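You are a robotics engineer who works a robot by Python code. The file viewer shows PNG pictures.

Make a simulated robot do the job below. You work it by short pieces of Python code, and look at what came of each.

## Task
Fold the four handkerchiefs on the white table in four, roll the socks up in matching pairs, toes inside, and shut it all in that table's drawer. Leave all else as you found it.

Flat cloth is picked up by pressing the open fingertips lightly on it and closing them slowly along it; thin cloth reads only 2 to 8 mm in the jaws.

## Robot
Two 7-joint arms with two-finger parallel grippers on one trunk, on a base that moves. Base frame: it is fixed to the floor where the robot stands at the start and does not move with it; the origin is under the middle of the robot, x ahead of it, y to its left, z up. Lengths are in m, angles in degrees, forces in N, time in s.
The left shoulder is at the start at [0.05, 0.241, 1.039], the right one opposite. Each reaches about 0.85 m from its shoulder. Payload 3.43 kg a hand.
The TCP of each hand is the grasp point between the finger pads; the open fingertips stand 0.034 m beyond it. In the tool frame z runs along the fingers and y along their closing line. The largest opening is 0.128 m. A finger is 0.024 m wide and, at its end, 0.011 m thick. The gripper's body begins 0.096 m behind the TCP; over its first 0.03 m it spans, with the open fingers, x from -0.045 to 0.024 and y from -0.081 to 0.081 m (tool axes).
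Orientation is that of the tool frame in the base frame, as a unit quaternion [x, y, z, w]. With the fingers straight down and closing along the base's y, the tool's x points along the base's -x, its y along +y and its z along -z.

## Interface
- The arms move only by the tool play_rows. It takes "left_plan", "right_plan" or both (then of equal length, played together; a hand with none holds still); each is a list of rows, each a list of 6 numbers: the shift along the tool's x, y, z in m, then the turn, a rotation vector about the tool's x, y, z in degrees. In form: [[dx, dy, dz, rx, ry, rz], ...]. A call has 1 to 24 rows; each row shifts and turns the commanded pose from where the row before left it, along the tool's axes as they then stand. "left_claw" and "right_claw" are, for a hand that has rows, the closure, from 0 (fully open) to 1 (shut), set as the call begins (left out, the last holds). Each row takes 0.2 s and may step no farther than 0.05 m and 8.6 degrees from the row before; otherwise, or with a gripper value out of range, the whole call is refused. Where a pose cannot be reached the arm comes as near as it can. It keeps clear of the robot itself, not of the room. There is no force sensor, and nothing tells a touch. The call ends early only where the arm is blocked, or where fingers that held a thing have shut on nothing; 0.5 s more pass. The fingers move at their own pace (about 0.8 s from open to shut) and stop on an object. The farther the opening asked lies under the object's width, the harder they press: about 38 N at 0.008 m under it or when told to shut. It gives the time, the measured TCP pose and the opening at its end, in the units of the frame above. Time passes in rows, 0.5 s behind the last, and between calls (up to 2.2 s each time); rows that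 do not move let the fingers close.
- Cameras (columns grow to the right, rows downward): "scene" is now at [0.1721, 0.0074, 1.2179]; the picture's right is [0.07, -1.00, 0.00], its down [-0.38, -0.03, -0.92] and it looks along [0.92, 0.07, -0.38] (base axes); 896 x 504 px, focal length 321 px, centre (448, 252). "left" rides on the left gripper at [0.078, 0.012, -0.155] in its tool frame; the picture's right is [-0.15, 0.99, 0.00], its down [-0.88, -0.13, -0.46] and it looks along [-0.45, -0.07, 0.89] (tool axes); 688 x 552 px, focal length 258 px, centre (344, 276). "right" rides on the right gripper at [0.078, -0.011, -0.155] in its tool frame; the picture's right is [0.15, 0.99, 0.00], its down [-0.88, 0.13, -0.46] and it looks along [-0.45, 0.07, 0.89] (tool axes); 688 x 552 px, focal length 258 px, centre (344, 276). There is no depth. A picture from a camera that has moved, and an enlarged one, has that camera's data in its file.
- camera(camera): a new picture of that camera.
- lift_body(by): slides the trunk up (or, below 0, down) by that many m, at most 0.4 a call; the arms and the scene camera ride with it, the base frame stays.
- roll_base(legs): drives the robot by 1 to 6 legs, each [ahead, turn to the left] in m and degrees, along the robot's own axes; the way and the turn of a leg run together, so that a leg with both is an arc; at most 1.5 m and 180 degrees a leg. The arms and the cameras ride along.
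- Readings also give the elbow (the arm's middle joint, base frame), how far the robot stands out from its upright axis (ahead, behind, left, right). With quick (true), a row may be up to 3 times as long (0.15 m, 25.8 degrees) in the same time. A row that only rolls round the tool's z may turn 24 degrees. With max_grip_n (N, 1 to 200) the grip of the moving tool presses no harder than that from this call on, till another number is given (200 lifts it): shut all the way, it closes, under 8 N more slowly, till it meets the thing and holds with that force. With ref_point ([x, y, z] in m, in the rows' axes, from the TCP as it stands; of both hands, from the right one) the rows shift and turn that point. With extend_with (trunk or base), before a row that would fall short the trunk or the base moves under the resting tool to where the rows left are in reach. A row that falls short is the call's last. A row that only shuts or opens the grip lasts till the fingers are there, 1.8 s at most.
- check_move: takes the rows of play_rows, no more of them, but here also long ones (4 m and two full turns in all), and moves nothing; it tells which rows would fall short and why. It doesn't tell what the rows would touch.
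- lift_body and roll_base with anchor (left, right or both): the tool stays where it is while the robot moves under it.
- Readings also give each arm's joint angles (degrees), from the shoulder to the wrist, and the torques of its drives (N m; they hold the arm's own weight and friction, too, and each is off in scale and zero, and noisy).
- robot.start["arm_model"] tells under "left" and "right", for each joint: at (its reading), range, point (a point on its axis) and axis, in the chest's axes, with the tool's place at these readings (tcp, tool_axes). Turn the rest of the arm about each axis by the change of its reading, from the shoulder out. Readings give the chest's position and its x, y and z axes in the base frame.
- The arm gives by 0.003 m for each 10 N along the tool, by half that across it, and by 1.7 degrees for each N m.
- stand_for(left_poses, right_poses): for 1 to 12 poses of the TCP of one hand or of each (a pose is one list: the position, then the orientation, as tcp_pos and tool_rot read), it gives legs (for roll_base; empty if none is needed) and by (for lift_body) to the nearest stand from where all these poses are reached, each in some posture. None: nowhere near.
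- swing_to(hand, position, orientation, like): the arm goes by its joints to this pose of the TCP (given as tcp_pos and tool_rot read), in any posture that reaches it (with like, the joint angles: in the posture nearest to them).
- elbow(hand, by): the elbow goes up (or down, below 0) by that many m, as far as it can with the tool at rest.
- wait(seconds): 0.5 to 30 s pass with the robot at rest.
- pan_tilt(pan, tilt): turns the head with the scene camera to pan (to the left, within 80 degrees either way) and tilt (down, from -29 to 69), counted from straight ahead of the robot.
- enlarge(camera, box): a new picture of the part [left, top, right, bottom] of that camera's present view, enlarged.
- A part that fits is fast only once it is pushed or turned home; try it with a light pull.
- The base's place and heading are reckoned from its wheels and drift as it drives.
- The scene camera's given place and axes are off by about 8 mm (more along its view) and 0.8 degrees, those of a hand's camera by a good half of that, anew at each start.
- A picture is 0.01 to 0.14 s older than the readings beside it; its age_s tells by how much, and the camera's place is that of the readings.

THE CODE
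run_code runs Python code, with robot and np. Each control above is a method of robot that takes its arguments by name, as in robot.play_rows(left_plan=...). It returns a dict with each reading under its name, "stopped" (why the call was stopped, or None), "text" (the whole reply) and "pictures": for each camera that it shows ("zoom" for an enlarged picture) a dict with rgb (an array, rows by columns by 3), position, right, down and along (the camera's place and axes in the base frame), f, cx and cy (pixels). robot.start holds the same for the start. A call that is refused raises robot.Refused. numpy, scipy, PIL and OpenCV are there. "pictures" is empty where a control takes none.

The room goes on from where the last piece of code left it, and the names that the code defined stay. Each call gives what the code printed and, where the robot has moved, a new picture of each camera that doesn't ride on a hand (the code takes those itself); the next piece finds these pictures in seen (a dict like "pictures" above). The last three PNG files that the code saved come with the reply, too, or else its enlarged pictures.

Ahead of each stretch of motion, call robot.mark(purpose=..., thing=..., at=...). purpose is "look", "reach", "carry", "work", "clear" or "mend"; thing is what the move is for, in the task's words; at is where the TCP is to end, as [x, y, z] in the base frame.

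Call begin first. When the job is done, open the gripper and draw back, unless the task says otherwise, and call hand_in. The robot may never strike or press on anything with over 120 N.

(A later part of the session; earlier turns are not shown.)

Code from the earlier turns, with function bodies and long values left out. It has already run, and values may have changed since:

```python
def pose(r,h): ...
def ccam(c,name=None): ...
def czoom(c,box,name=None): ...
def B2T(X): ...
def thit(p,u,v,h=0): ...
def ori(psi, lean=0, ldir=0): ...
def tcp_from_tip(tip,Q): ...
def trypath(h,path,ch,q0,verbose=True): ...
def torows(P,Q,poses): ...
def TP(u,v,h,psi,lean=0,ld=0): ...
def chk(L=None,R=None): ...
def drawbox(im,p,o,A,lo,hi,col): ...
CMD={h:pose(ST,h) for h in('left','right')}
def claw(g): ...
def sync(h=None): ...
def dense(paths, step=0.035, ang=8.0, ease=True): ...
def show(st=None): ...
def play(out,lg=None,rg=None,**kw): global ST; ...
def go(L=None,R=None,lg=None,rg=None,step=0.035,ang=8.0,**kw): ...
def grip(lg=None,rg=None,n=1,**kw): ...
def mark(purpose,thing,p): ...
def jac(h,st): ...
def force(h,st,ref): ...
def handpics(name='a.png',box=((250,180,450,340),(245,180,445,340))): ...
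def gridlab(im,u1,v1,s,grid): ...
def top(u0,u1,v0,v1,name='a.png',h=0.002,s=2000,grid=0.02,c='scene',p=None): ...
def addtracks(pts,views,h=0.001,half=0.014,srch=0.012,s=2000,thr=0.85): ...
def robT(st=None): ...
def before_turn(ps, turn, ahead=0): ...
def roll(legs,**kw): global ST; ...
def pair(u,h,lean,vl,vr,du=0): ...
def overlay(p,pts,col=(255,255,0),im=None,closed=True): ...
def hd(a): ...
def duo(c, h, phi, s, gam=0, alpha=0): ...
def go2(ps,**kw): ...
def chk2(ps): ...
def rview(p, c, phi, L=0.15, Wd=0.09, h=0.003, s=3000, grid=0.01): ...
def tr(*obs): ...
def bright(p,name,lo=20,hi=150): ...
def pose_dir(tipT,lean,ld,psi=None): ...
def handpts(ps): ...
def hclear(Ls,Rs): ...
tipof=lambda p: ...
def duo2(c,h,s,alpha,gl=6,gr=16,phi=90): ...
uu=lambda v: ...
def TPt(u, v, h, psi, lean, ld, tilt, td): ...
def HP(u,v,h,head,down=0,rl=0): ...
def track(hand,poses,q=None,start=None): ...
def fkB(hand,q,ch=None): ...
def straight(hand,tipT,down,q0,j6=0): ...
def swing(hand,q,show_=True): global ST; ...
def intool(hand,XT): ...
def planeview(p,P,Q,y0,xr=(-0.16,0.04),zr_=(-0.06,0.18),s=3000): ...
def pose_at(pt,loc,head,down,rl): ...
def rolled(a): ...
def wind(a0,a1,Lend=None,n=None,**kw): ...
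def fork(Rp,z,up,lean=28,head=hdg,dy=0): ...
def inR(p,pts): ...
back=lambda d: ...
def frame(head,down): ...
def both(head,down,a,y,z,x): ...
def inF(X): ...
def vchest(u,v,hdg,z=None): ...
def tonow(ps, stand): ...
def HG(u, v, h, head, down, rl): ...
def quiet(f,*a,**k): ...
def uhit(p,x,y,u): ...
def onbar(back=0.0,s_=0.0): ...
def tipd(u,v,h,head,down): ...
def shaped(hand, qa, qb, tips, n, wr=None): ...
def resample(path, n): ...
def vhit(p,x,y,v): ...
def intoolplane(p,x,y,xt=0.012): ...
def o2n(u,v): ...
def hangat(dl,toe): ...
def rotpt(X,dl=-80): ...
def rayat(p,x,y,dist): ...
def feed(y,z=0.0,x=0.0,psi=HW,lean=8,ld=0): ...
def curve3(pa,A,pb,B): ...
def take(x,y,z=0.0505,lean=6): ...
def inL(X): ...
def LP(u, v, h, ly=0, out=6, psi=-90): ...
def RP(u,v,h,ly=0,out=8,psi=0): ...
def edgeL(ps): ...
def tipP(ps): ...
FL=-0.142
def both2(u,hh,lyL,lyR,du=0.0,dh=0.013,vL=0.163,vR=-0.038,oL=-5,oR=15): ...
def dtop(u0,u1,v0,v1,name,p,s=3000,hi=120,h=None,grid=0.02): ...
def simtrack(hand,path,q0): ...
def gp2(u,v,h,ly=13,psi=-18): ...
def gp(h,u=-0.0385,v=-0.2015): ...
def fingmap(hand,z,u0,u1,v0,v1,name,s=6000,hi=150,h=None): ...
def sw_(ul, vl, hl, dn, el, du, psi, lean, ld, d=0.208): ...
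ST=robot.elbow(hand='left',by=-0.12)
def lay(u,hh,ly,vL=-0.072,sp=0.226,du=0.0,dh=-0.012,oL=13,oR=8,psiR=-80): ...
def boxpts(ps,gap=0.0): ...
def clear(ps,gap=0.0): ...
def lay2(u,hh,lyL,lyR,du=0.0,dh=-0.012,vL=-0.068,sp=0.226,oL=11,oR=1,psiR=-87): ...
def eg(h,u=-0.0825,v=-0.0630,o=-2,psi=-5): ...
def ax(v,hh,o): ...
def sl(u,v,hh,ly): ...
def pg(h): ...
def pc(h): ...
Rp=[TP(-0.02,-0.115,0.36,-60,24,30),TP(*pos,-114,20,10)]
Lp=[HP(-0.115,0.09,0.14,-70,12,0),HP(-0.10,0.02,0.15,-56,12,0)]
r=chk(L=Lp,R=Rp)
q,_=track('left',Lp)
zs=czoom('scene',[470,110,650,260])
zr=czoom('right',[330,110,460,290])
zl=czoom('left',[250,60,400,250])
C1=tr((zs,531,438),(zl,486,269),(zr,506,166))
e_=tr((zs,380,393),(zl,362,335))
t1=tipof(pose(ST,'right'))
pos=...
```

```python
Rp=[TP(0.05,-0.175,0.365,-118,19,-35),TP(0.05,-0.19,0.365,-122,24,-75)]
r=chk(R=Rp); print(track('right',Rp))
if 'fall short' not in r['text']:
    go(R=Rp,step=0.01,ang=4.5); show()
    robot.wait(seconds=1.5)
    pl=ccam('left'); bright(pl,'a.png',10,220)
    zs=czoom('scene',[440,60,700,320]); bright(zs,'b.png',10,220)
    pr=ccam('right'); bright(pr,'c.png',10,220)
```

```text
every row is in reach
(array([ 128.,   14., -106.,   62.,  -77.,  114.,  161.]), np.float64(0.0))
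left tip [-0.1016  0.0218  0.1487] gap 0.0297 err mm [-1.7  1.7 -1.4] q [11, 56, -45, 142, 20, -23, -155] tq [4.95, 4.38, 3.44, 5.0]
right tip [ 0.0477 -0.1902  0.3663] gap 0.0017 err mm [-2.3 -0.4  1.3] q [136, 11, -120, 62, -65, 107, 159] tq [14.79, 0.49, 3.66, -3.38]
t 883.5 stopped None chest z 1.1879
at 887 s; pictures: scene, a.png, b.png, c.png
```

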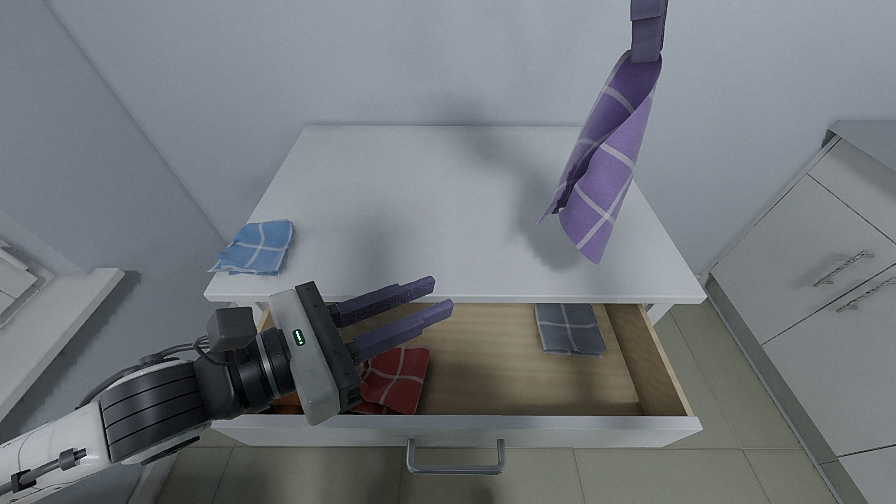

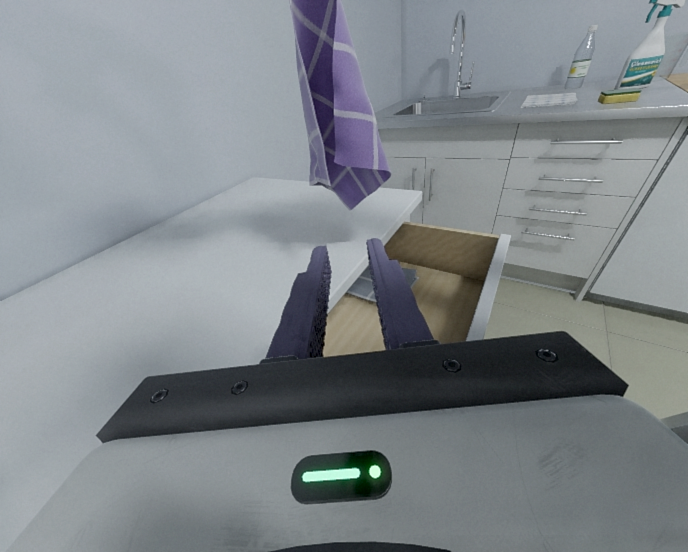

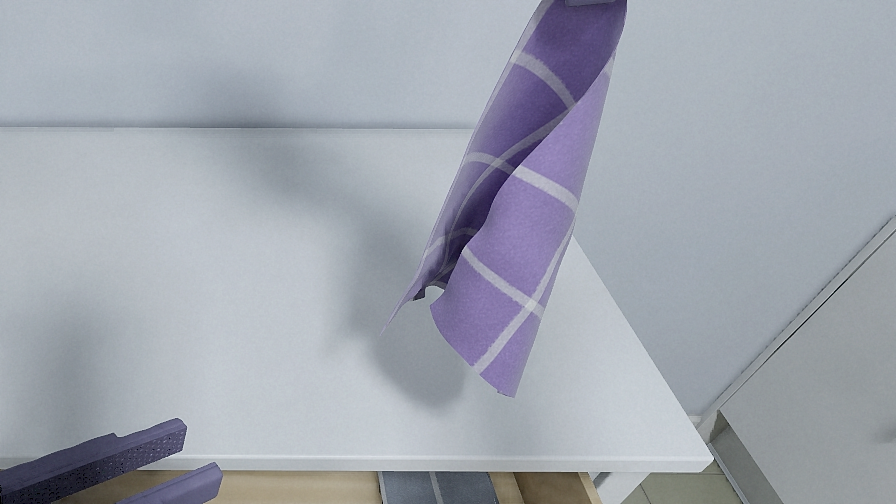

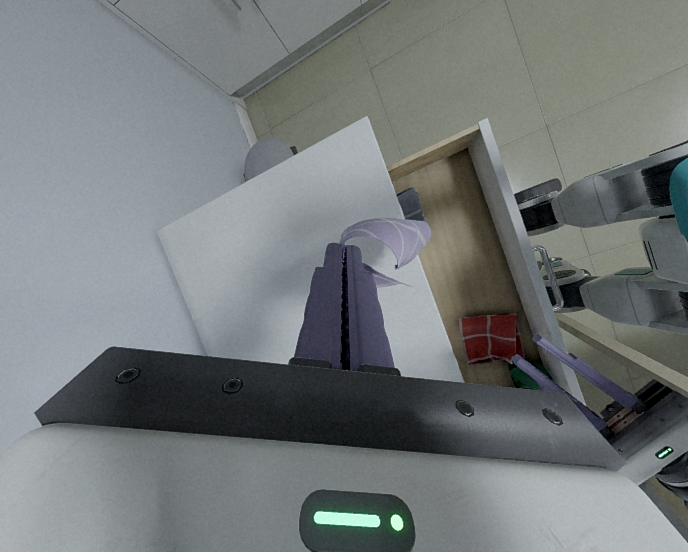

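```python
zs=czoom('scene',[510,160,650,270]); zr=czoom('right',[330,200,450,310]); zl=czoom('left',[285,110,405,220])
bright(zs,'a.png',10,220); bright(zr,'b.png',10,220); bright(zl,'c.png',10,220)
```

```text
at 887 s; pictures: a.png, b.png, c.png
```

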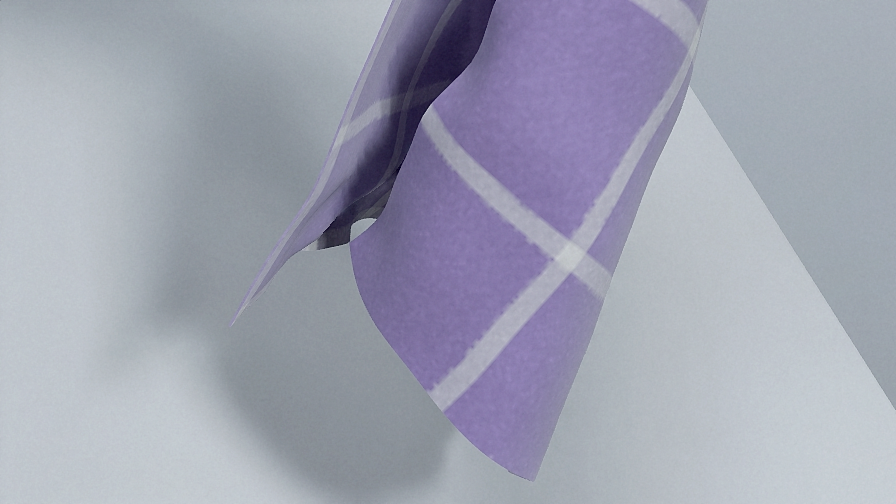

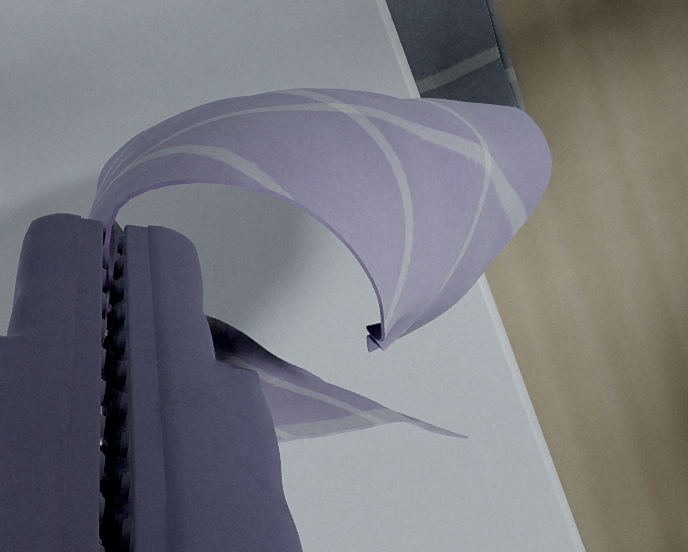

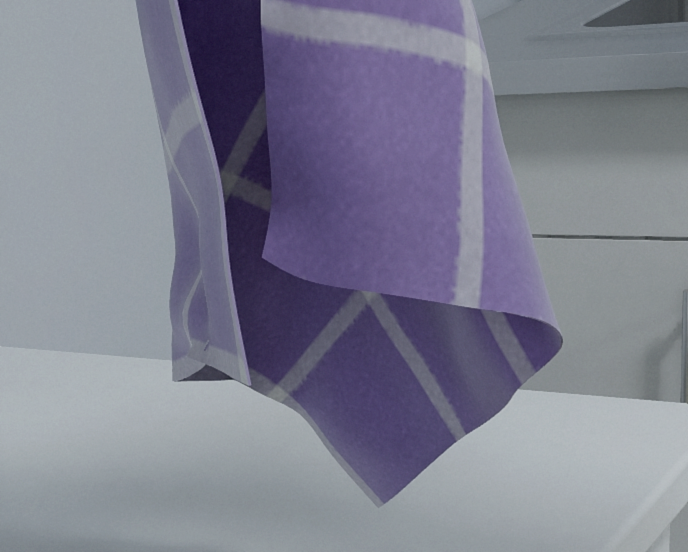

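```python
print('target'); C1=tr((zs,229,328),(zl,250,386),(zr,467,437))
print('other'); C2=tr((zs,350,241),(zl,262,258),(zr,368,350))
print('edge stripe'); E1=tr((zs,338,140),(zl,195,100))
for o in curve3(zl,[(230,378),(210,366),(190,370),(245,330),(232,260),(222,200)],zs,[(320,248),(300,252),(275,275),(250,303),(229,328),(252,285),(275,245),(305,205),(325,165),(338,130)]): print(np.round(o[1],4),round(o[0],1))
print(np.round(tipof(pose(ST,'right')),4))
```

```text
target
[ 0.0153 -0.1112  0.1429] [[1.8, -1.5], [4.4, 2.0], [-1.1, 3.9]]
other
[ 0.0333 -0.149   0.164 ] [[2.3, 0.5], [3.8, 0.4], [-2.3, 5.2]]
edge stripe
[ 0.0332 -0.1328  0.2065] [[-2.3, -5.4], [6.1, 4.0]]
[ 0.0331 -0.1233  0.1397] 0.2
[ 0.0408 -0.1247  0.142 ] 0.3
[ 0.0546 -0.1315  0.1373] 0.9
[ 0.0177 -0.1147  0.157 ] 0.1
[ 0.0225 -0.1206  0.1727] 0.8
[ 0.0287 -0.1286  0.185 ] 0.8
[ 0.0477 -0.1902  0.3663]
at 887 s; pictures: none, as the robot has not moved
```

```python
e=np.array([np.cos(np.radians(-46)),np.sin(np.radians(-46)),0]); off=np.array([0.0016,-0.002,0.001])
G=np.array([C1[0],C1[1],0.153])+off
pre=HP(*(G-0.025*e+[0,0,0.007]),-48,10,0); gl=HP(*(G+0.025*e),-48,10,0)
Lp=[HP(-0.055,-0.035,0.16,-52,11,0),pre]
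r=chk(L=Lp+[gl]); print(track('left',Lp+[gl]))
mark('mend','purple handkerchief',gl)
if 'fall short' not in r['text']:
    go(L=Lp,lg=0.028,step=[0.035,0.025]); show()
    zl=czoom('left',[280,160,420,300]); bright(zl,'a.png',10,220)
    zs=czoom('scene',[490,170,610,270]); bright(zs,'b.png',10,220)
    zr=czoom('right',[350,220,480,350]); bright(zr,'c.png',10,220)
```

```text
every row is in reach
(array([  29.,   13.,  -54.,  111.,    8.,  -39., -156.]), np.float64(0.0))
left tip [-0.0021 -0.0931  0.159 ] gap 0.0297 err mm [-1.8  1.9 -1.8] q [28, 23, -57, 122, 5, -41, -148] tq [7.85, -1.37, 3.89, 5.49]
right tip [ 0.0478 -0.1896  0.3663] gap 0.0017 err mm [-2.3  0.2  1.3] q [136, 12, -120, 62, -65, 107, 159] tq [14.3, 0.59, 4.05, -4.29]
t 888.6 stopped None chest z 1.1875
at 889 s; pictures: scene, a.png, b.png, c.png
```

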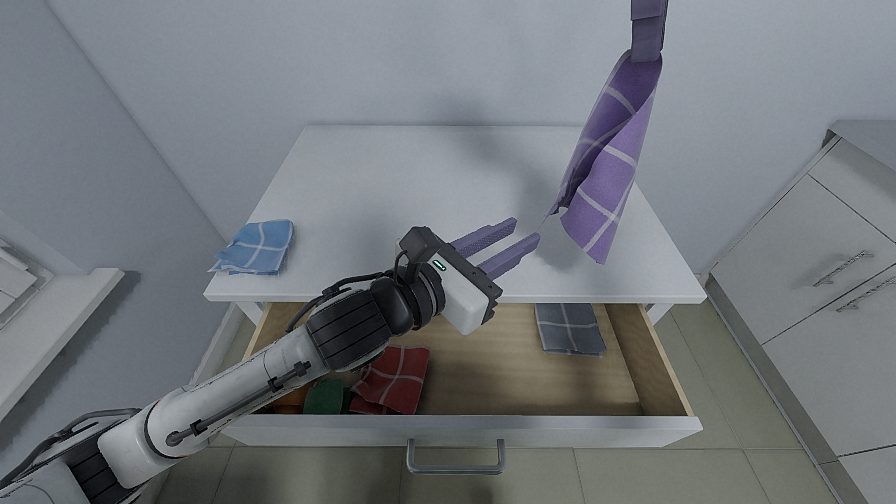

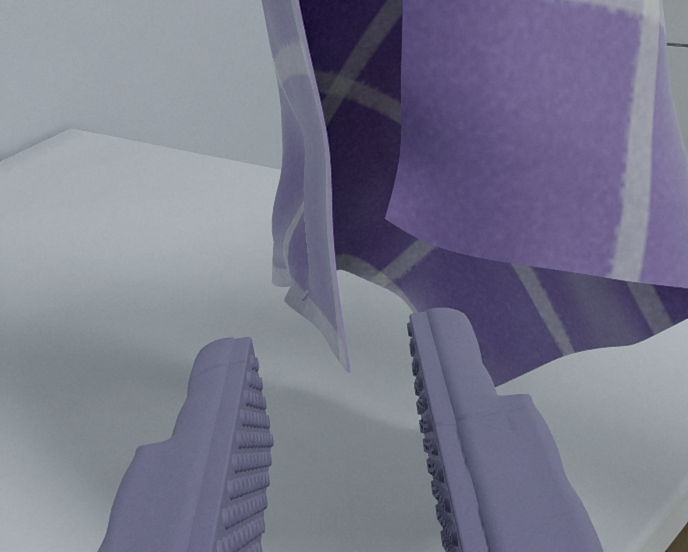

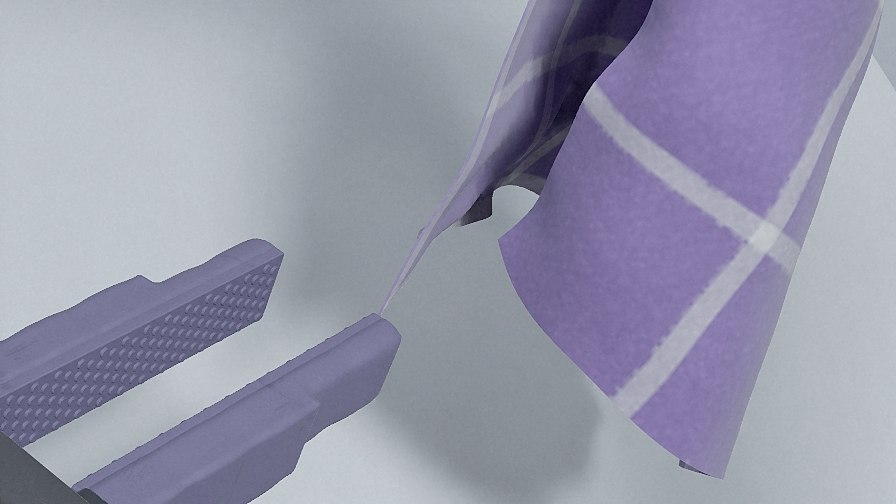

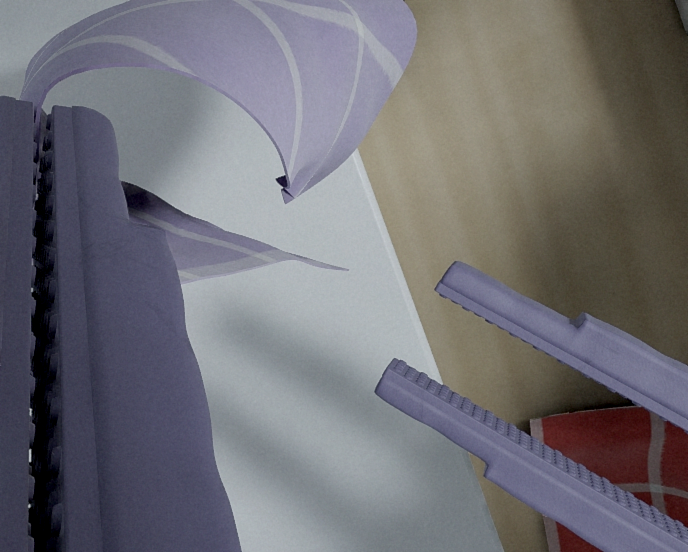

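```python
C1b=tr((zl,349,373),(zr,348,270))
G=np.array([C1b[0],C1b[1],C1b[2]+0.010])+np.array([0.0018,-0.002,0.0018])
gl=HP(*(G+0.024*e),-48,10,0)
go(L=[gl],step=0.018)
zl=czoom('left',[280,160,420,300]); bright(zl,'a.png',10,220)
grip(lg=0.0,n=1,max_grip_n=200); show()
zs=czoom('scene',[490,170,610,270]); bright(zs,'b.png',10,220)
zr=czoom('right',[350,220,480,350]); bright(zr,'c.png',10,220)
```

```text
[ 0.0127 -0.1153  0.1426] [[11.1, 0.1], [-3.8, 5.9]]
left tip [ 0.0296 -0.1326  0.1529] gap 0.0017 err mm [-1.7  1.7 -1.3] q [32, 15, -58, 112, 5, -39, -149] tq [9.45, -3.15, 3.63, 5.22]
right tip [ 0.0479 -0.1899  0.3663] gap 0.0017 err mm [-2.2 -0.1  1.3] q [136, 12, -120, 63, -65, 106, 159] tq [14.56, 0.52, 3.04, -4.02]
t 891.7 stopped None chest z 1.1883
at 892 s; pictures: scene, a.png, b.png, c.png
```

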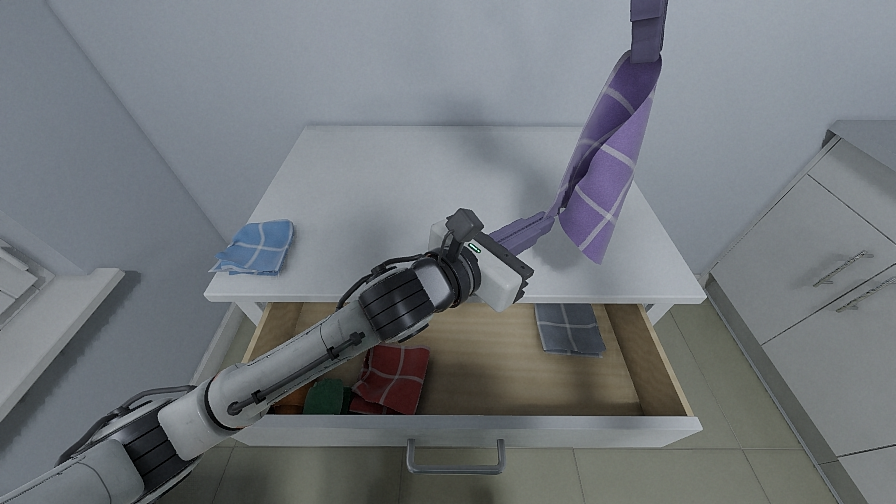

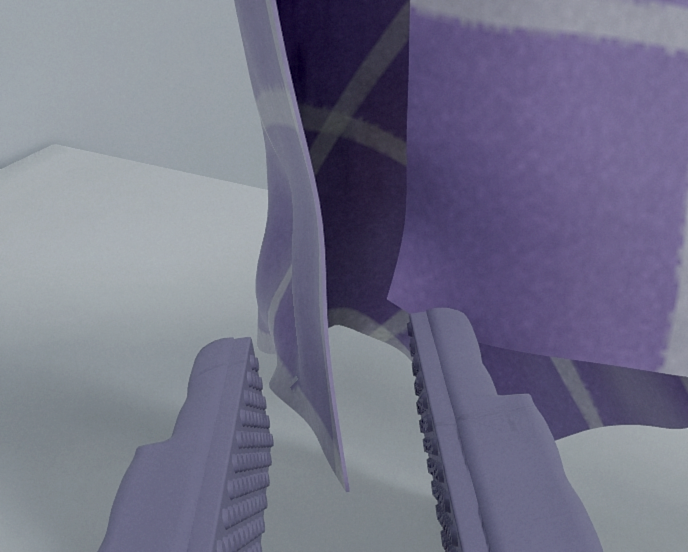

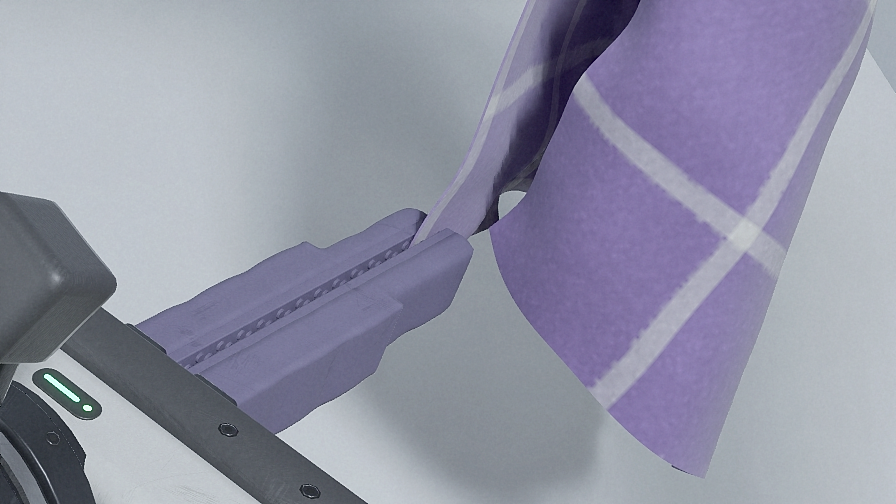

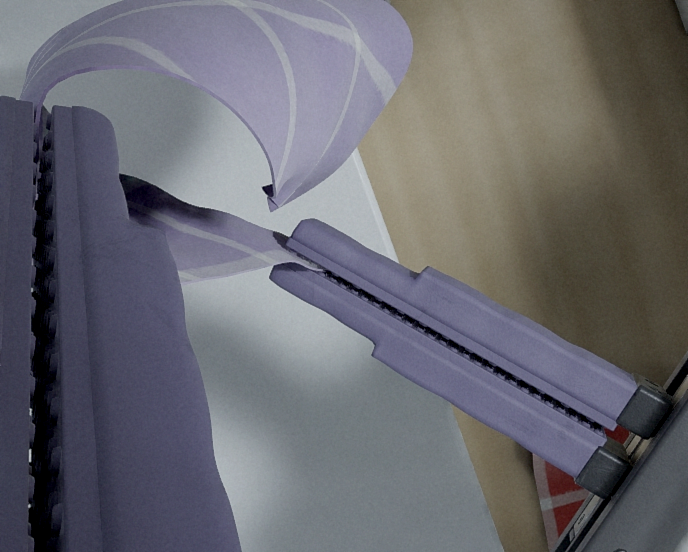

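```python
def pr_(tl,hd,dn,el,az,psi,lean,ld,d=0.217):
    e=np.radians(el); a=np.radians(az); tr_=np.array(tl)+d*np.array([np.cos(e)*np.cos(a),np.cos(e)*np.sin(a),np.sin(e)])
    return HP(*tl,hd,dn),TP(*tr_,psi,lean,ld)
best=[]
for hmax in(-95,-103,-110):
    SW=[pr_((-0.035,-0.10,0.165),-68,12,69,-72,-110,17,-60,0.219),pr_((-0.095,-0.05,0.17),(hmax-90)/2+2,15,63,-80,-94,10,0),pr_((-0.125,-0.02,0.17),hmax,28,51,-85,-86,10,40),pr_((-0.122,-0.025,0.165),hmax,46,33,-88,-82,10,60),pr_((-0.112,-0.038,0.155),(hmax-90)/2,63,14,-90,-80,9,80),pr_((-0.10,-0.052,0.148),-90,77,-2,-90,-80,8,90)]
    Ls=[p[0] for p in SW]; Rs=[p[1] for p in SW]
    print(hmax,quiet(chk,L=Ls,R=Rs)['text'][:200],min(hclear(Ls,Rs)))
    for k in range(1,7): print('  ',track('left',Ls[:k]),track('right',Rs[:k]))
```

```text
-95 every row is in reach 0.13
   (array([  52.,   37.,  -73.,  119.,   39.,  -20., -158.]), np.float64(0.0)) (array([ 142.,   23., -114.,   82.,  -60.,  103.,  158.]), np.float64(0.0))
   (array([ 104.,   40., -129.,  115.,   37.,   24., -138.]), np.float64(0.0)) (array([ 144.,   37., -106.,  100.,  -54.,   96.,  154.]), np.float64(0.0))
   (array([ 125.,   35., -144.,  121.,   32.,   25., -125.]), np.float64(0.0)) (array([ 143.,   47., -104.,  110.,  -52.,   93.,  148.]), np.float64(0.0))
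   (array([ 139.,   19., -146.,  120.,   22.,   23., -100.]), np.float64(0.0)) (array([ 137.,   59., -106.,  116.,  -57.,   92.,  139.]), np.float64(0.0))
   (array([ 148.,   -1., -146.,  112.,   15.,   28.,  -77.]), np.float64(0.0)) (array([ 130.,   68., -112.,  119.,  -65.,   89.,  130.]), np.float64(0.0))
   (array([ 151.,  -16., -146.,  101.,   11.,   40.,  -61.]), np.float64(0.0)) (array([ 123.,   69., -117.,  118.,  -73.,   83.,  125.]), np.float64(0.0))
-103 every row is in reach 0.13
   (array([  52.,   37.,  -73.,  119.,   39.,  -20., -158.]), np.float64(0.0)) (array([ 142.,   23., -114.,   82.,  -60.,  103.,  158.]), np.float64(0.0))
   (array([ 106.,   38., -131.,  111.,   33.,   30., -133.]), np.float64(0.0)) (array([ 144.,   37., -106.,  100.,  -54.,   96.,  154.]), np.float64(0.0))
   (array([ 124.,   31., -144.,  113.,   25.,   36., -121.]), np.float64(0.0)) (array([ 143.,   47., -104.,  110.,  -52.,   93.,  148.]), np.float64(0.0))
   (array([ 137.,   17., -146.,  114.,   18.,   32., -102.]), np.float64(0.0)) (array([ 137.,   59., -106.,  116.,  -57.,   92.,  139.]), np.float64(0.0))
   (array([ 147.,   -0., -146.,  111.,   14.,   31.,  -80.]), np.float64(0.0)) (array([ 130.,   68., -112.,  119.,  -65.,   89.,  130.]), np.float64(0.0))
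   (array([ 151.,  -16., -146.,  101.,   11.,   40.,  -61.]), np.float64(0.0)) (array([ 123.,   69., -117.,  118.,  -73.,   83.,  125.]), np.float64(0.0))
-110 every row is in reach 0.13
   (array([  52.,   37.,  -73.,  119.,   39.,  -20., -158.]), np.float64(0.0)) (array([ 142.,   23., -114.,   82.,  -60.,  103.,  158.]), np.float64(0.0))
   (array([ 107.,   35., -133.,  107.,   32.,   35., -132.]), np.float64(0.0)) (array([ 144.,   37., -106.,  100.,  -54.,   96.,  154.]), np.float64(0.0))
   (array([ 122.,   28., -143.,  107.,   21.,   45., -120.]), np.float64(0.0)) (array([ 143.,   47., -104.,  110.,  -52.,   93.,  148.]), np.float64(0.0))
   (array([ 135.,   15., -146.,  108.,   17.,   40., -106.]), np.float64(0.0)) (array([ 137.,   59., -106.,  116.,  -57.,   92.,  139.]), np.float64(0.0))
   (array([ 146.,   -0., -146.,  109.,   13.,   33.,  -83.]), np.float64(0.0)) (array([ 130.,   68., -112.,  119.,  -65.,   89.,  130.]), np.float64(0.0))
   (array([ 151.,  -16., -146.,  101.,   11.,   40.,  -61.]), np.float64(0.0)) (array([ 123.,   69., -117.,  118.,  -73.,   83.,  125.]), np.float64(0.0))
at 892 s; pictures: scene
```

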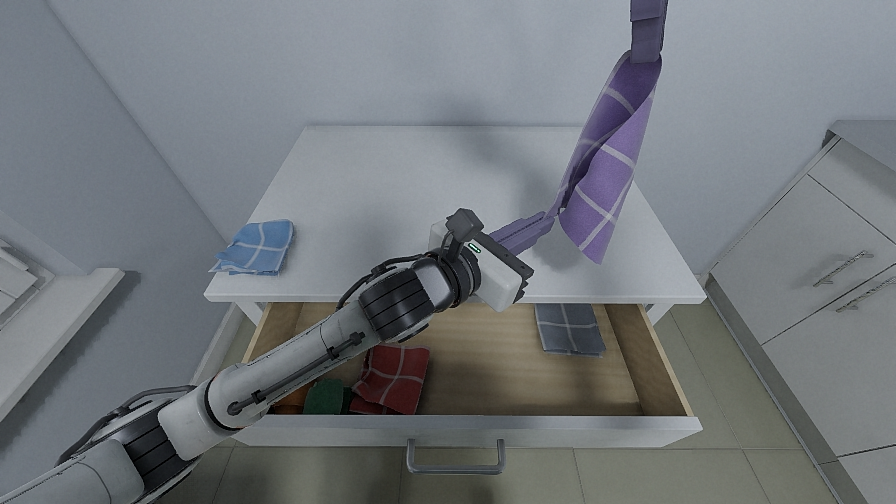

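```python
hmax=-92
SW=[pr_((-0.035,-0.10,0.165),-68,12,69,-72,-110,17,-60,0.218),pr_((-0.095,-0.05,0.17),-88,15,63,-80,-94,10,0,0.215),pr_((-0.12,-0.025,0.17),hmax,28,51,-85,-86,10,40,0.214),pr_((-0.122,-0.025,0.165),hmax,46,33,-88,-82,10,60,0.214),pr_((-0.112,-0.038,0.155),-91,63,14,-90,-80,9,80,0.214),pr_((-0.10,-0.052,0.148),-90,77,-2,-90,-80,8,90,0.214)]
Ls=[p[0] for p in SW]; Rs=[p[1] for p in SW]
r=chk(L=Ls,R=Rs)
o=dense({'left':[CMD['left']]+Ls,'right':[CMD['right']]+Rs},0.026,5.5); print(np.round([np.linalg.norm(tipof(a)-tipof(b)) for a,b in zip(o['left'],o['right'])],3))
if 'fall short' not in r['text']:
    mark('mend','purple handkerchief',Rs[-1])
    play(o); show()
    pl=ccam('left'); bright(pl,'a.png',10,220)
    zs=czoom('scene',[470,240,740,430]); bright(zs,'b.png',10,220)
    pr=ccam('right'); bright(pr,'c.png',10,220)
```

```text
every row is in reach
[0.219 0.218 0.218 0.218 0.217 0.217 0.216 0.215 0.215 0.215 0.213 0.212
 0.213 0.214 0.215 0.214 0.214 0.214 0.214 0.214]
left tip [-0.1013 -0.0501  0.1468] gap 0.0017 err mm [-1.3  1.7 -1.2] q [151, -16, -146, 101, 10, 40, -60] tq [9.58, 6.19, 0.79, -4.24]
right tip [-0.1024 -0.2657  0.141 ] gap 0.0017 err mm [-2.5 -0.   0.5] q [127, 68, -121, 119, -72, 81, 126] tq [10.07, -5.6, 5.83, -1.72]
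t 896.5 stopped None chest z 1.1872
at 898 s; pictures: scene, a.png, b.png, c.png
```

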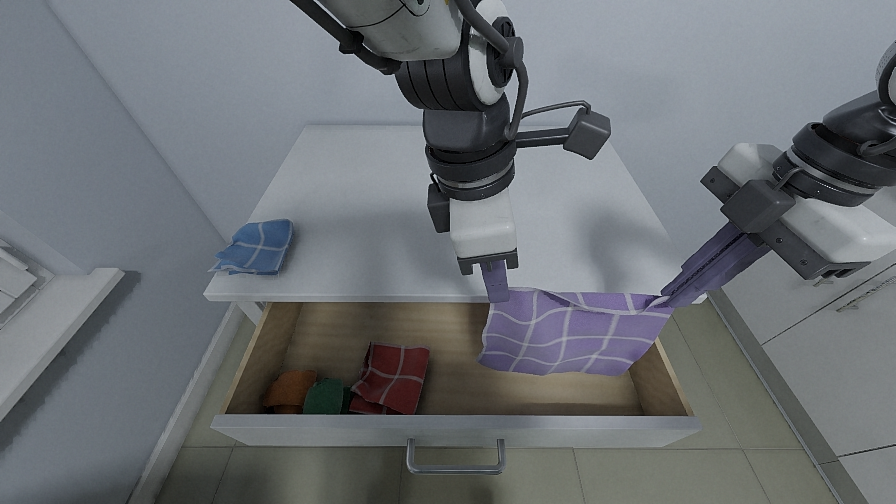

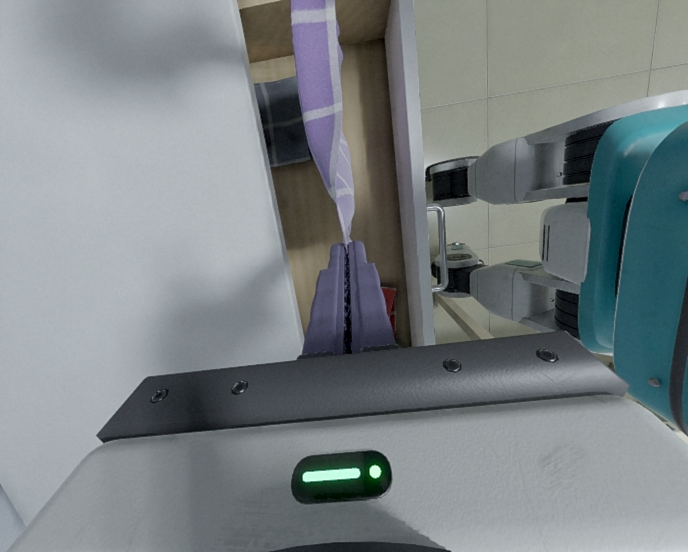

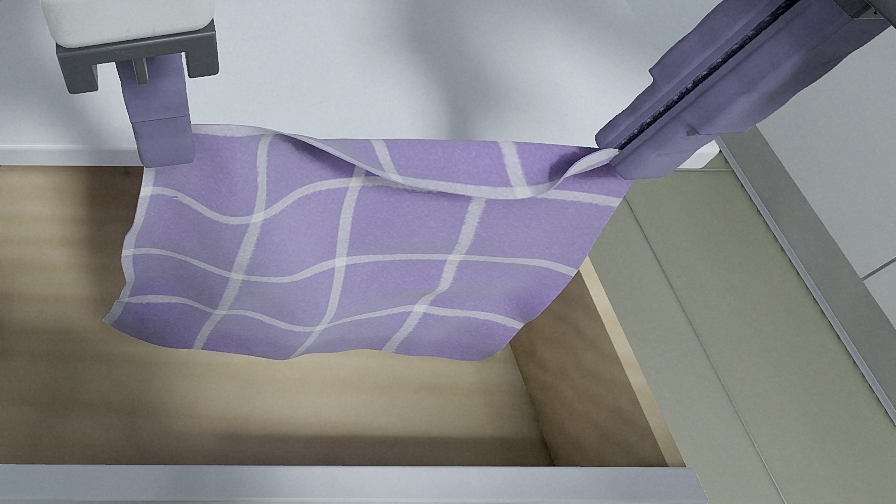

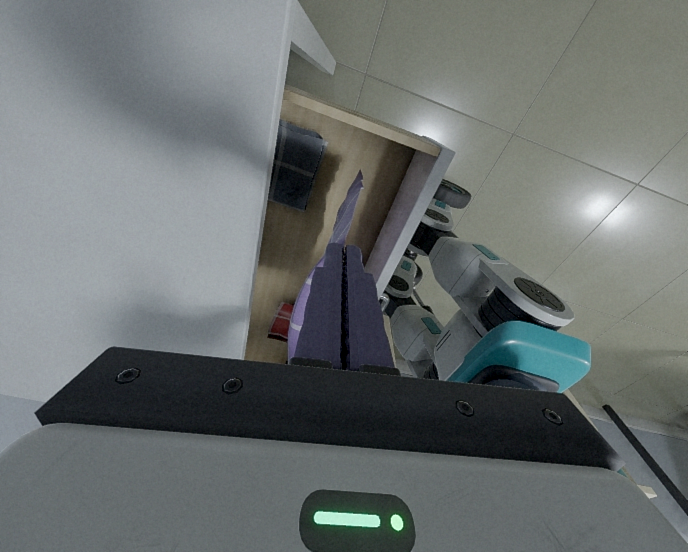

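```python
ST=robot.elbow(hand='left',by=-0.12); show()
st=[lay(-0.08,0.28,0,vL=-0.060,sp=0.221,dh=-0.005),lay(-0.060,0.266,0,vL=-0.068,sp=0.226,dh=-0.005)]
r=chk(L=[p[0] for p in st],R=[p[1] for p in st])
if 'fall short' not in r['text']:
    go2(st,step=0.012); show()
    zl=czoom('left',[250,0,420,260]); bright(zl,'a.png',10,200)
    zs=czoom('scene',[470,230,740,420]); bright(zs,'b.png',10,220)
    zr=czoom('right',[260,140,400,370]); bright(zr,'c.png',10,200)
```

```text
left tip [-0.1014 -0.0494  0.1467] gap 0.0017 err mm [-1.6  2.4 -1.3] q [116, 11, -107, 101, -64, 62, -7] tq [12.13, 1.39, 4.99, -2.29]
right tip [-0.1024 -0.2656  0.1418] gap 0.0017 err mm [-2.5  0.1  1.3] q [127, 68, -121, 119, -71, 81, 126] tq [9.04, -5.42, 5.45, -1.58]
t 899.5 stopped None chest z 1.1872
every row is in reach
left tip [-0.0616 -0.066   0.1223] gap 0.0017 err mm [-1.7  1.8 -1.7] q [111, 7, -108, 91, -65, 62, -13] tq [13.15, 2.17, 5.57, -1.95]
right tip [-0.0624 -0.2941  0.12  ] gap 0.0017 err mm [-2.4 -0.2  1. ] q [122, 66, -122, 108, -72, 79, 118] tq [11.29, -4.56, 5.9, -1.15]
t 901.1 stopped None chest z 1.1872
at 902 s; pictures: scene, a.png, b.png, c.png
```

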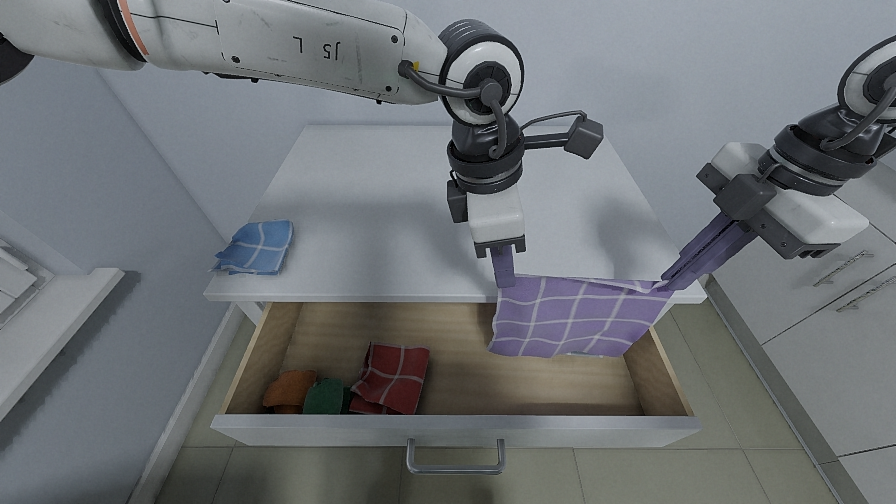

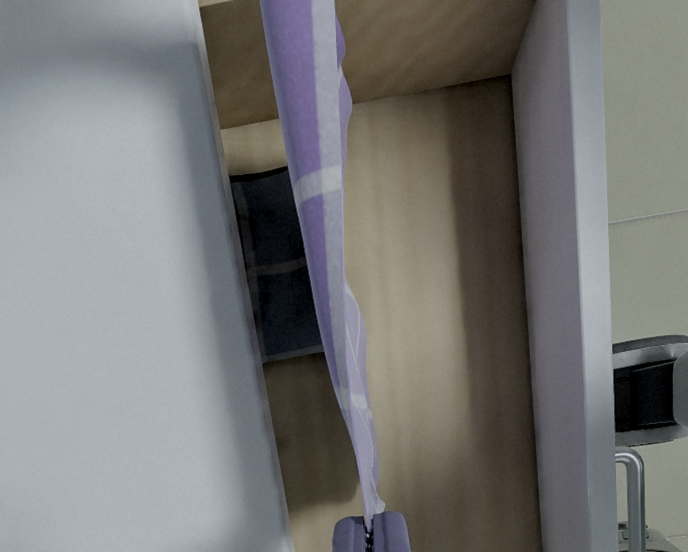

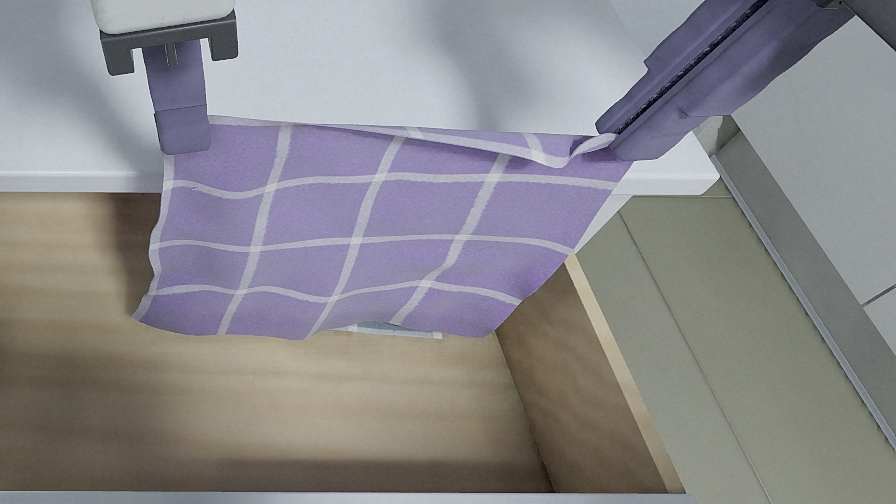

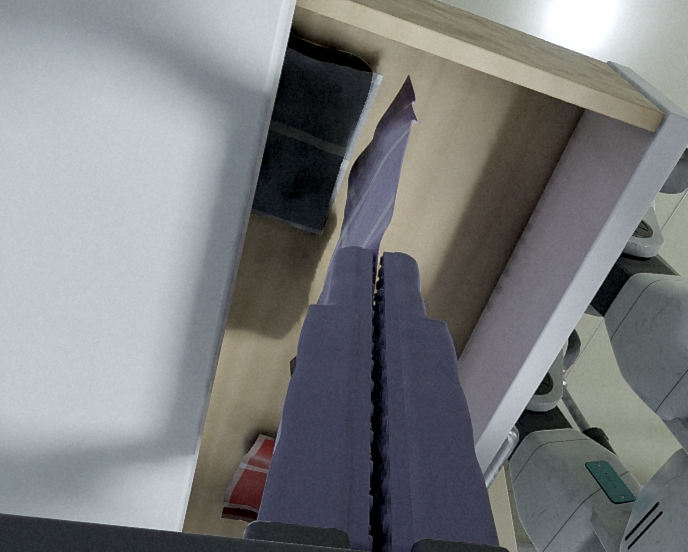

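```python
br=tr((zr,409,75),(zs,487,337))
for (x,y) in[(133,318),(222,335),(305,339),(395,324),(487,337)]:
    print('bottom',np.round(uhit(zs,x,y,-0.05),3),np.round(uhit(zs,x,y,-0.062),3))
print(np.round(thit(zs,441,338,FL+0.002),3))
z1=czoom('scene',[610,255,700,315]); bright(z1,'a.png',40,220)
z2=czoom('scene',[470,265,560,365]); bright(z2,'b.png',40,220)
```

```text
[-0.0702 -0.3106 -0.1036] [[-0.3, 0.1], [0.2, 0.2]]
bottom [-0.05  -0.063 -0.123] [-0.062 -0.059 -0.096]
bottom [-0.05  -0.133 -0.151] [-0.062 -0.127 -0.123]
bottom [-0.05  -0.199 -0.157] [-0.062 -0.189 -0.129]
bottom [-0.05  -0.259 -0.128] [-0.062 -0.247 -0.102]
bottom [-0.05  -0.336 -0.15 ] [-0.062 -0.321 -0.122]
[-0.055 -0.296 -0.14 ]
at 902 s; pictures: a.png, b.png
```

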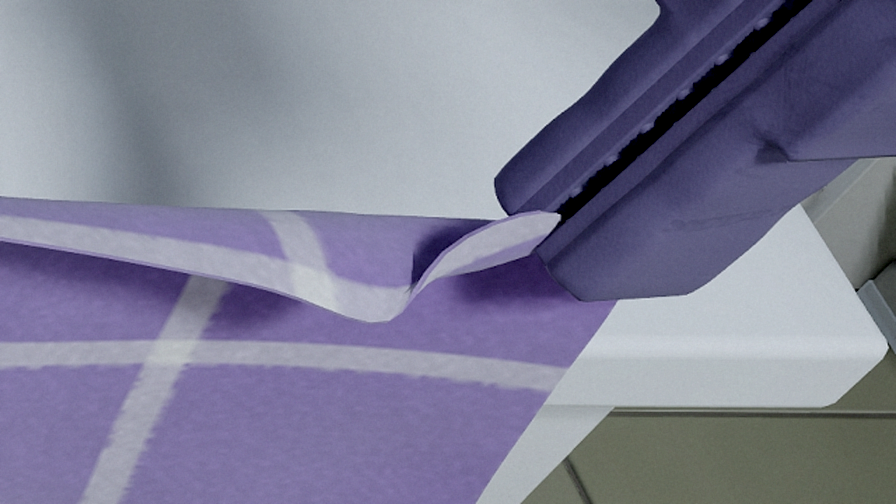

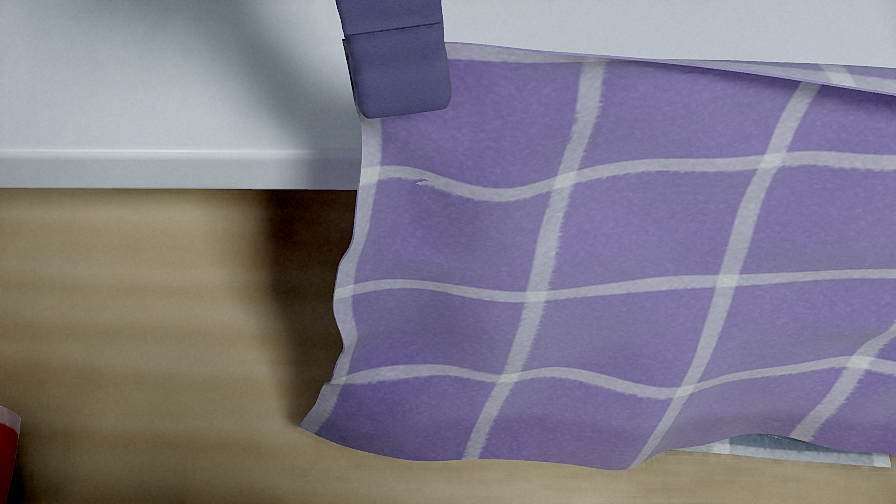

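```python
def lay3(u,hh,lyL,lyR,du=0.0,dh=-0.013,vL=-0.055,sp=0.227,oL=13,oR=17,psiR=-86):
    return LP(u,vL,FL+hh,lyL,oL),RP(u+du,vL-sp,FL+hh+dh,lyR,oR,psiR)
A=[lay3(-0.048,0.250,0,0,vL=-0.06,dh=-0.010,oR=13,psiR=-83),lay3(-0.050,0.238,0,0),lay3(-0.068,0.232,0,0),lay3(-0.098,0.212,0,0),lay3(-0.146,0.166,-2,-2)]
B=[lay3(-0.180,0.128,-5,-5,dh=-0.011),lay3(-0.158,0.097,0,-1,oR=15),lay3(-0.127,0.062,3,1,dh=-0.010,du=-0.003,oR=13),lay3(-0.102,0.036,6,3,dh=-0.006,du=-0.007,oR=12),lay3(-0.085,0.011,8,5,dh=0,du=-0.010,oR=11,oL=11),lay3(-0.062,0.012,15,11,dh=0,du=-0.010,oR=8,oL=11)]
for p in A[-1:]+B: print(clear(p[0],0.01),clear(p[1],0.01))
r=chk(L=[p[0] for p in A+B],R=[p[1] for p in A+B]); print(track('left',[p[0] for p in A+B[:1]]),track('right',[p[1] for p in A+B[:1]]))
mark('work','purple handkerchief',B[0][1])
if 'fall short' not in r['text']:
    go2(A,step=[0.012,0.010,0.012,0.016,0.02]); show()
    zl=czoom('left',[230,30,400,270]); bright(zl,'a.png',10,170)
    zs=czoom('scene',[470,260,740,430]); bright(zs,'b.png',10,220)
    zr=czoom('right',[220,150,380,350]); bright(zr,'c.png',10,170)
```

```text
{'table': 0.122, 'front': 0.081, 'rwall': 0.289, 'lwall': 0.345} {'table': 0.116, 'front': 0.067, 'rwall': 0.073, 'lwall': 0.619}
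{'table': 0.126, 'front': 0.041, 'rwall': 0.281, 'lwall': 0.324} {'table': 0.119, 'front': 0.028, 'rwall': 0.046, 'lwall': 0.615}
{'table': 0.101, 'front': 0.013, 'rwall': 0.277, 'lwall': 0.312} {'table': 0.091, 'front': 0.01, 'rwall': 0.032, 'lwall': 0.608}
{'table': 0.062, 'front': 0.038, 'rwall': 0.258, 'lwall': 0.298} {'table': 0.055, 'front': 0.036, 'rwall': 0.026, 'lwall': 0.595}
{'table': 0.033, 'front': 0.029, 'rwall': 0.245, 'lwall': 0.291} {'table': 0.031, 'front': 0.033, 'rwall': 0.023, 'lwall': 0.588}
{'table': 0.015, 'front': 0.014, 'rwall': 0.227, 'lwall': 0.291} {'table': 0.018, 'front': 0.016, 'rwall': 0.014, 'lwall': 0.582}
{'table': 0.01, 'front': 0.021, 'rwall': 0.225, 'lwall': 0.29} {'table': 0.013, 'front': 0.02, 'rwall': 0.012, 'lwall': 0.573}
every row is in reach
(array([ 103.,    3., -121.,  109.,  -83.,   44.,    9.]), np.float64(0.0)) (array([ 107.,   82., -133.,  122.,  -84.,   60.,  120.]), np.float64(0.0))
left tip [-0.1481 -0.0528  0.0228] gap 0.0017 err mm [-2.3  2.  -1.2] q [107, 6, -118, 108, -79, 47, 5] tq [11.57, 0.68, 4.98, -1.13]
right tip [-0.1482 -0.2812  0.0121] gap 0.0017 err mm [-2.3  0.6  1.1] q [109, 82, -126, 121, -81, 65, 121] tq [7.93, -3.91, 5.46, -0.21]
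t 904.9 stopped None chest z 1.1871
at 906 s; pictures: scene, a.png, b.png, c.png
```

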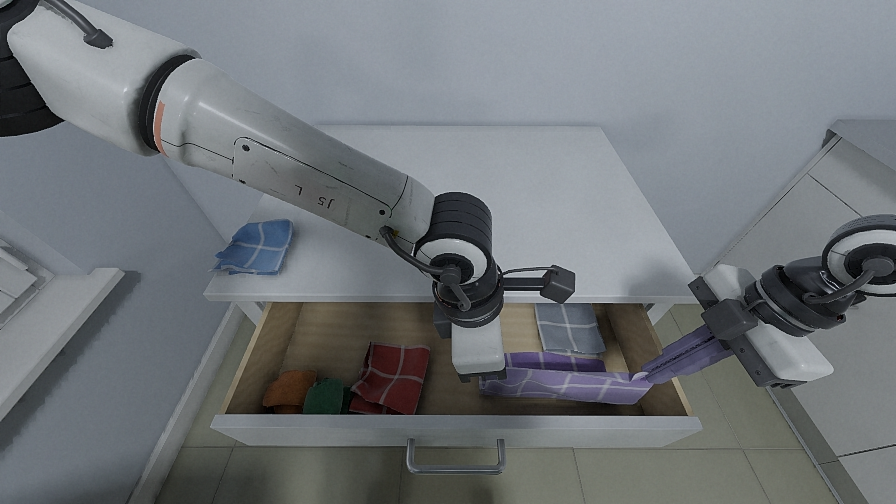

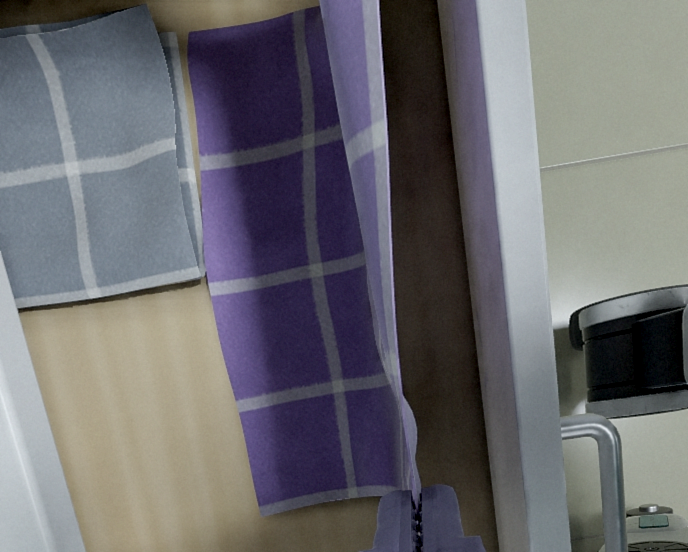

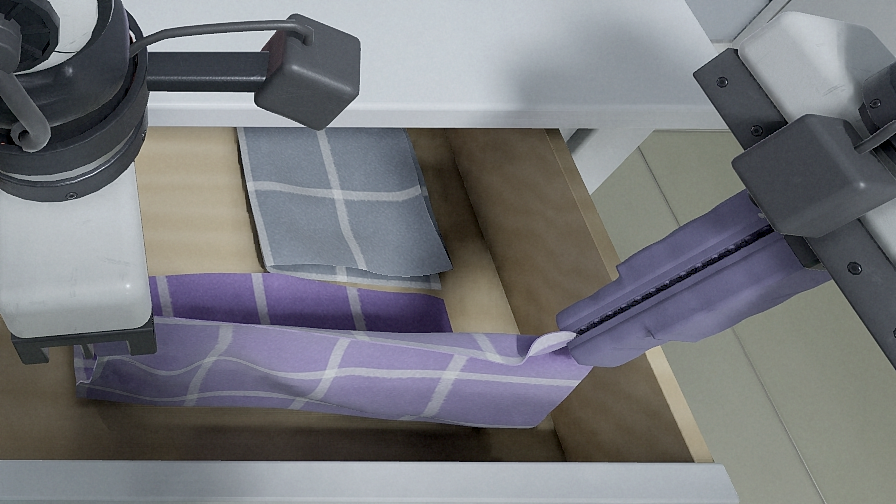

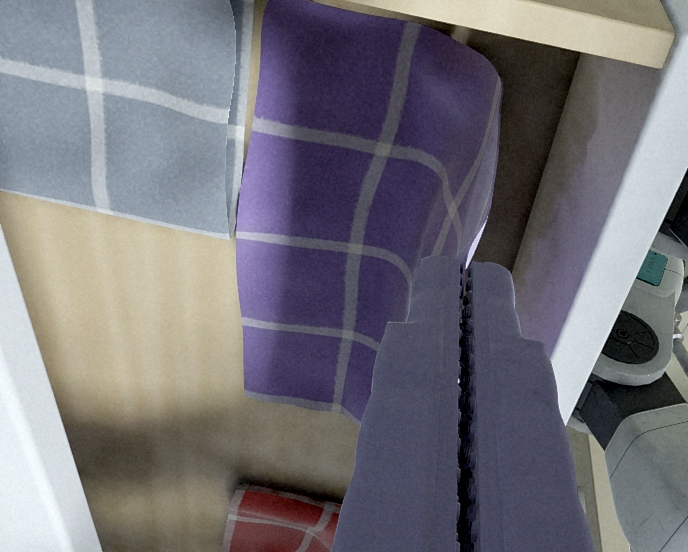

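```python
dtop(-0.17,-0.02,-0.345,-0.02,'a.png',zl,s=3000,hi=150)
for xy in[(262,516),(240,407),(210,288),(200,163),(189,32)]: print(np.round(thit(zl,*xy,FL+0.001),4))
for xy in[(162,275),(258,273),(352,287),(443,297)]: print('s',np.round(thit(zs,*xy,FL+0.001),4))
```

```text
[-0.05   -0.0405 -0.141 ]
[-0.05   -0.1067 -0.141 ]
[-0.0467 -0.1732 -0.141 ]
[-0.0551 -0.2352 -0.141 ]
[-0.0629 -0.2946 -0.141 ]
s [-0.0473 -0.1094 -0.141 ]
s [-0.0451 -0.1751 -0.141 ]
s [-0.0543 -0.2369 -0.141 ]
s [-0.0606 -0.2963 -0.141 ]
at 906 s; pictures: a.png
```

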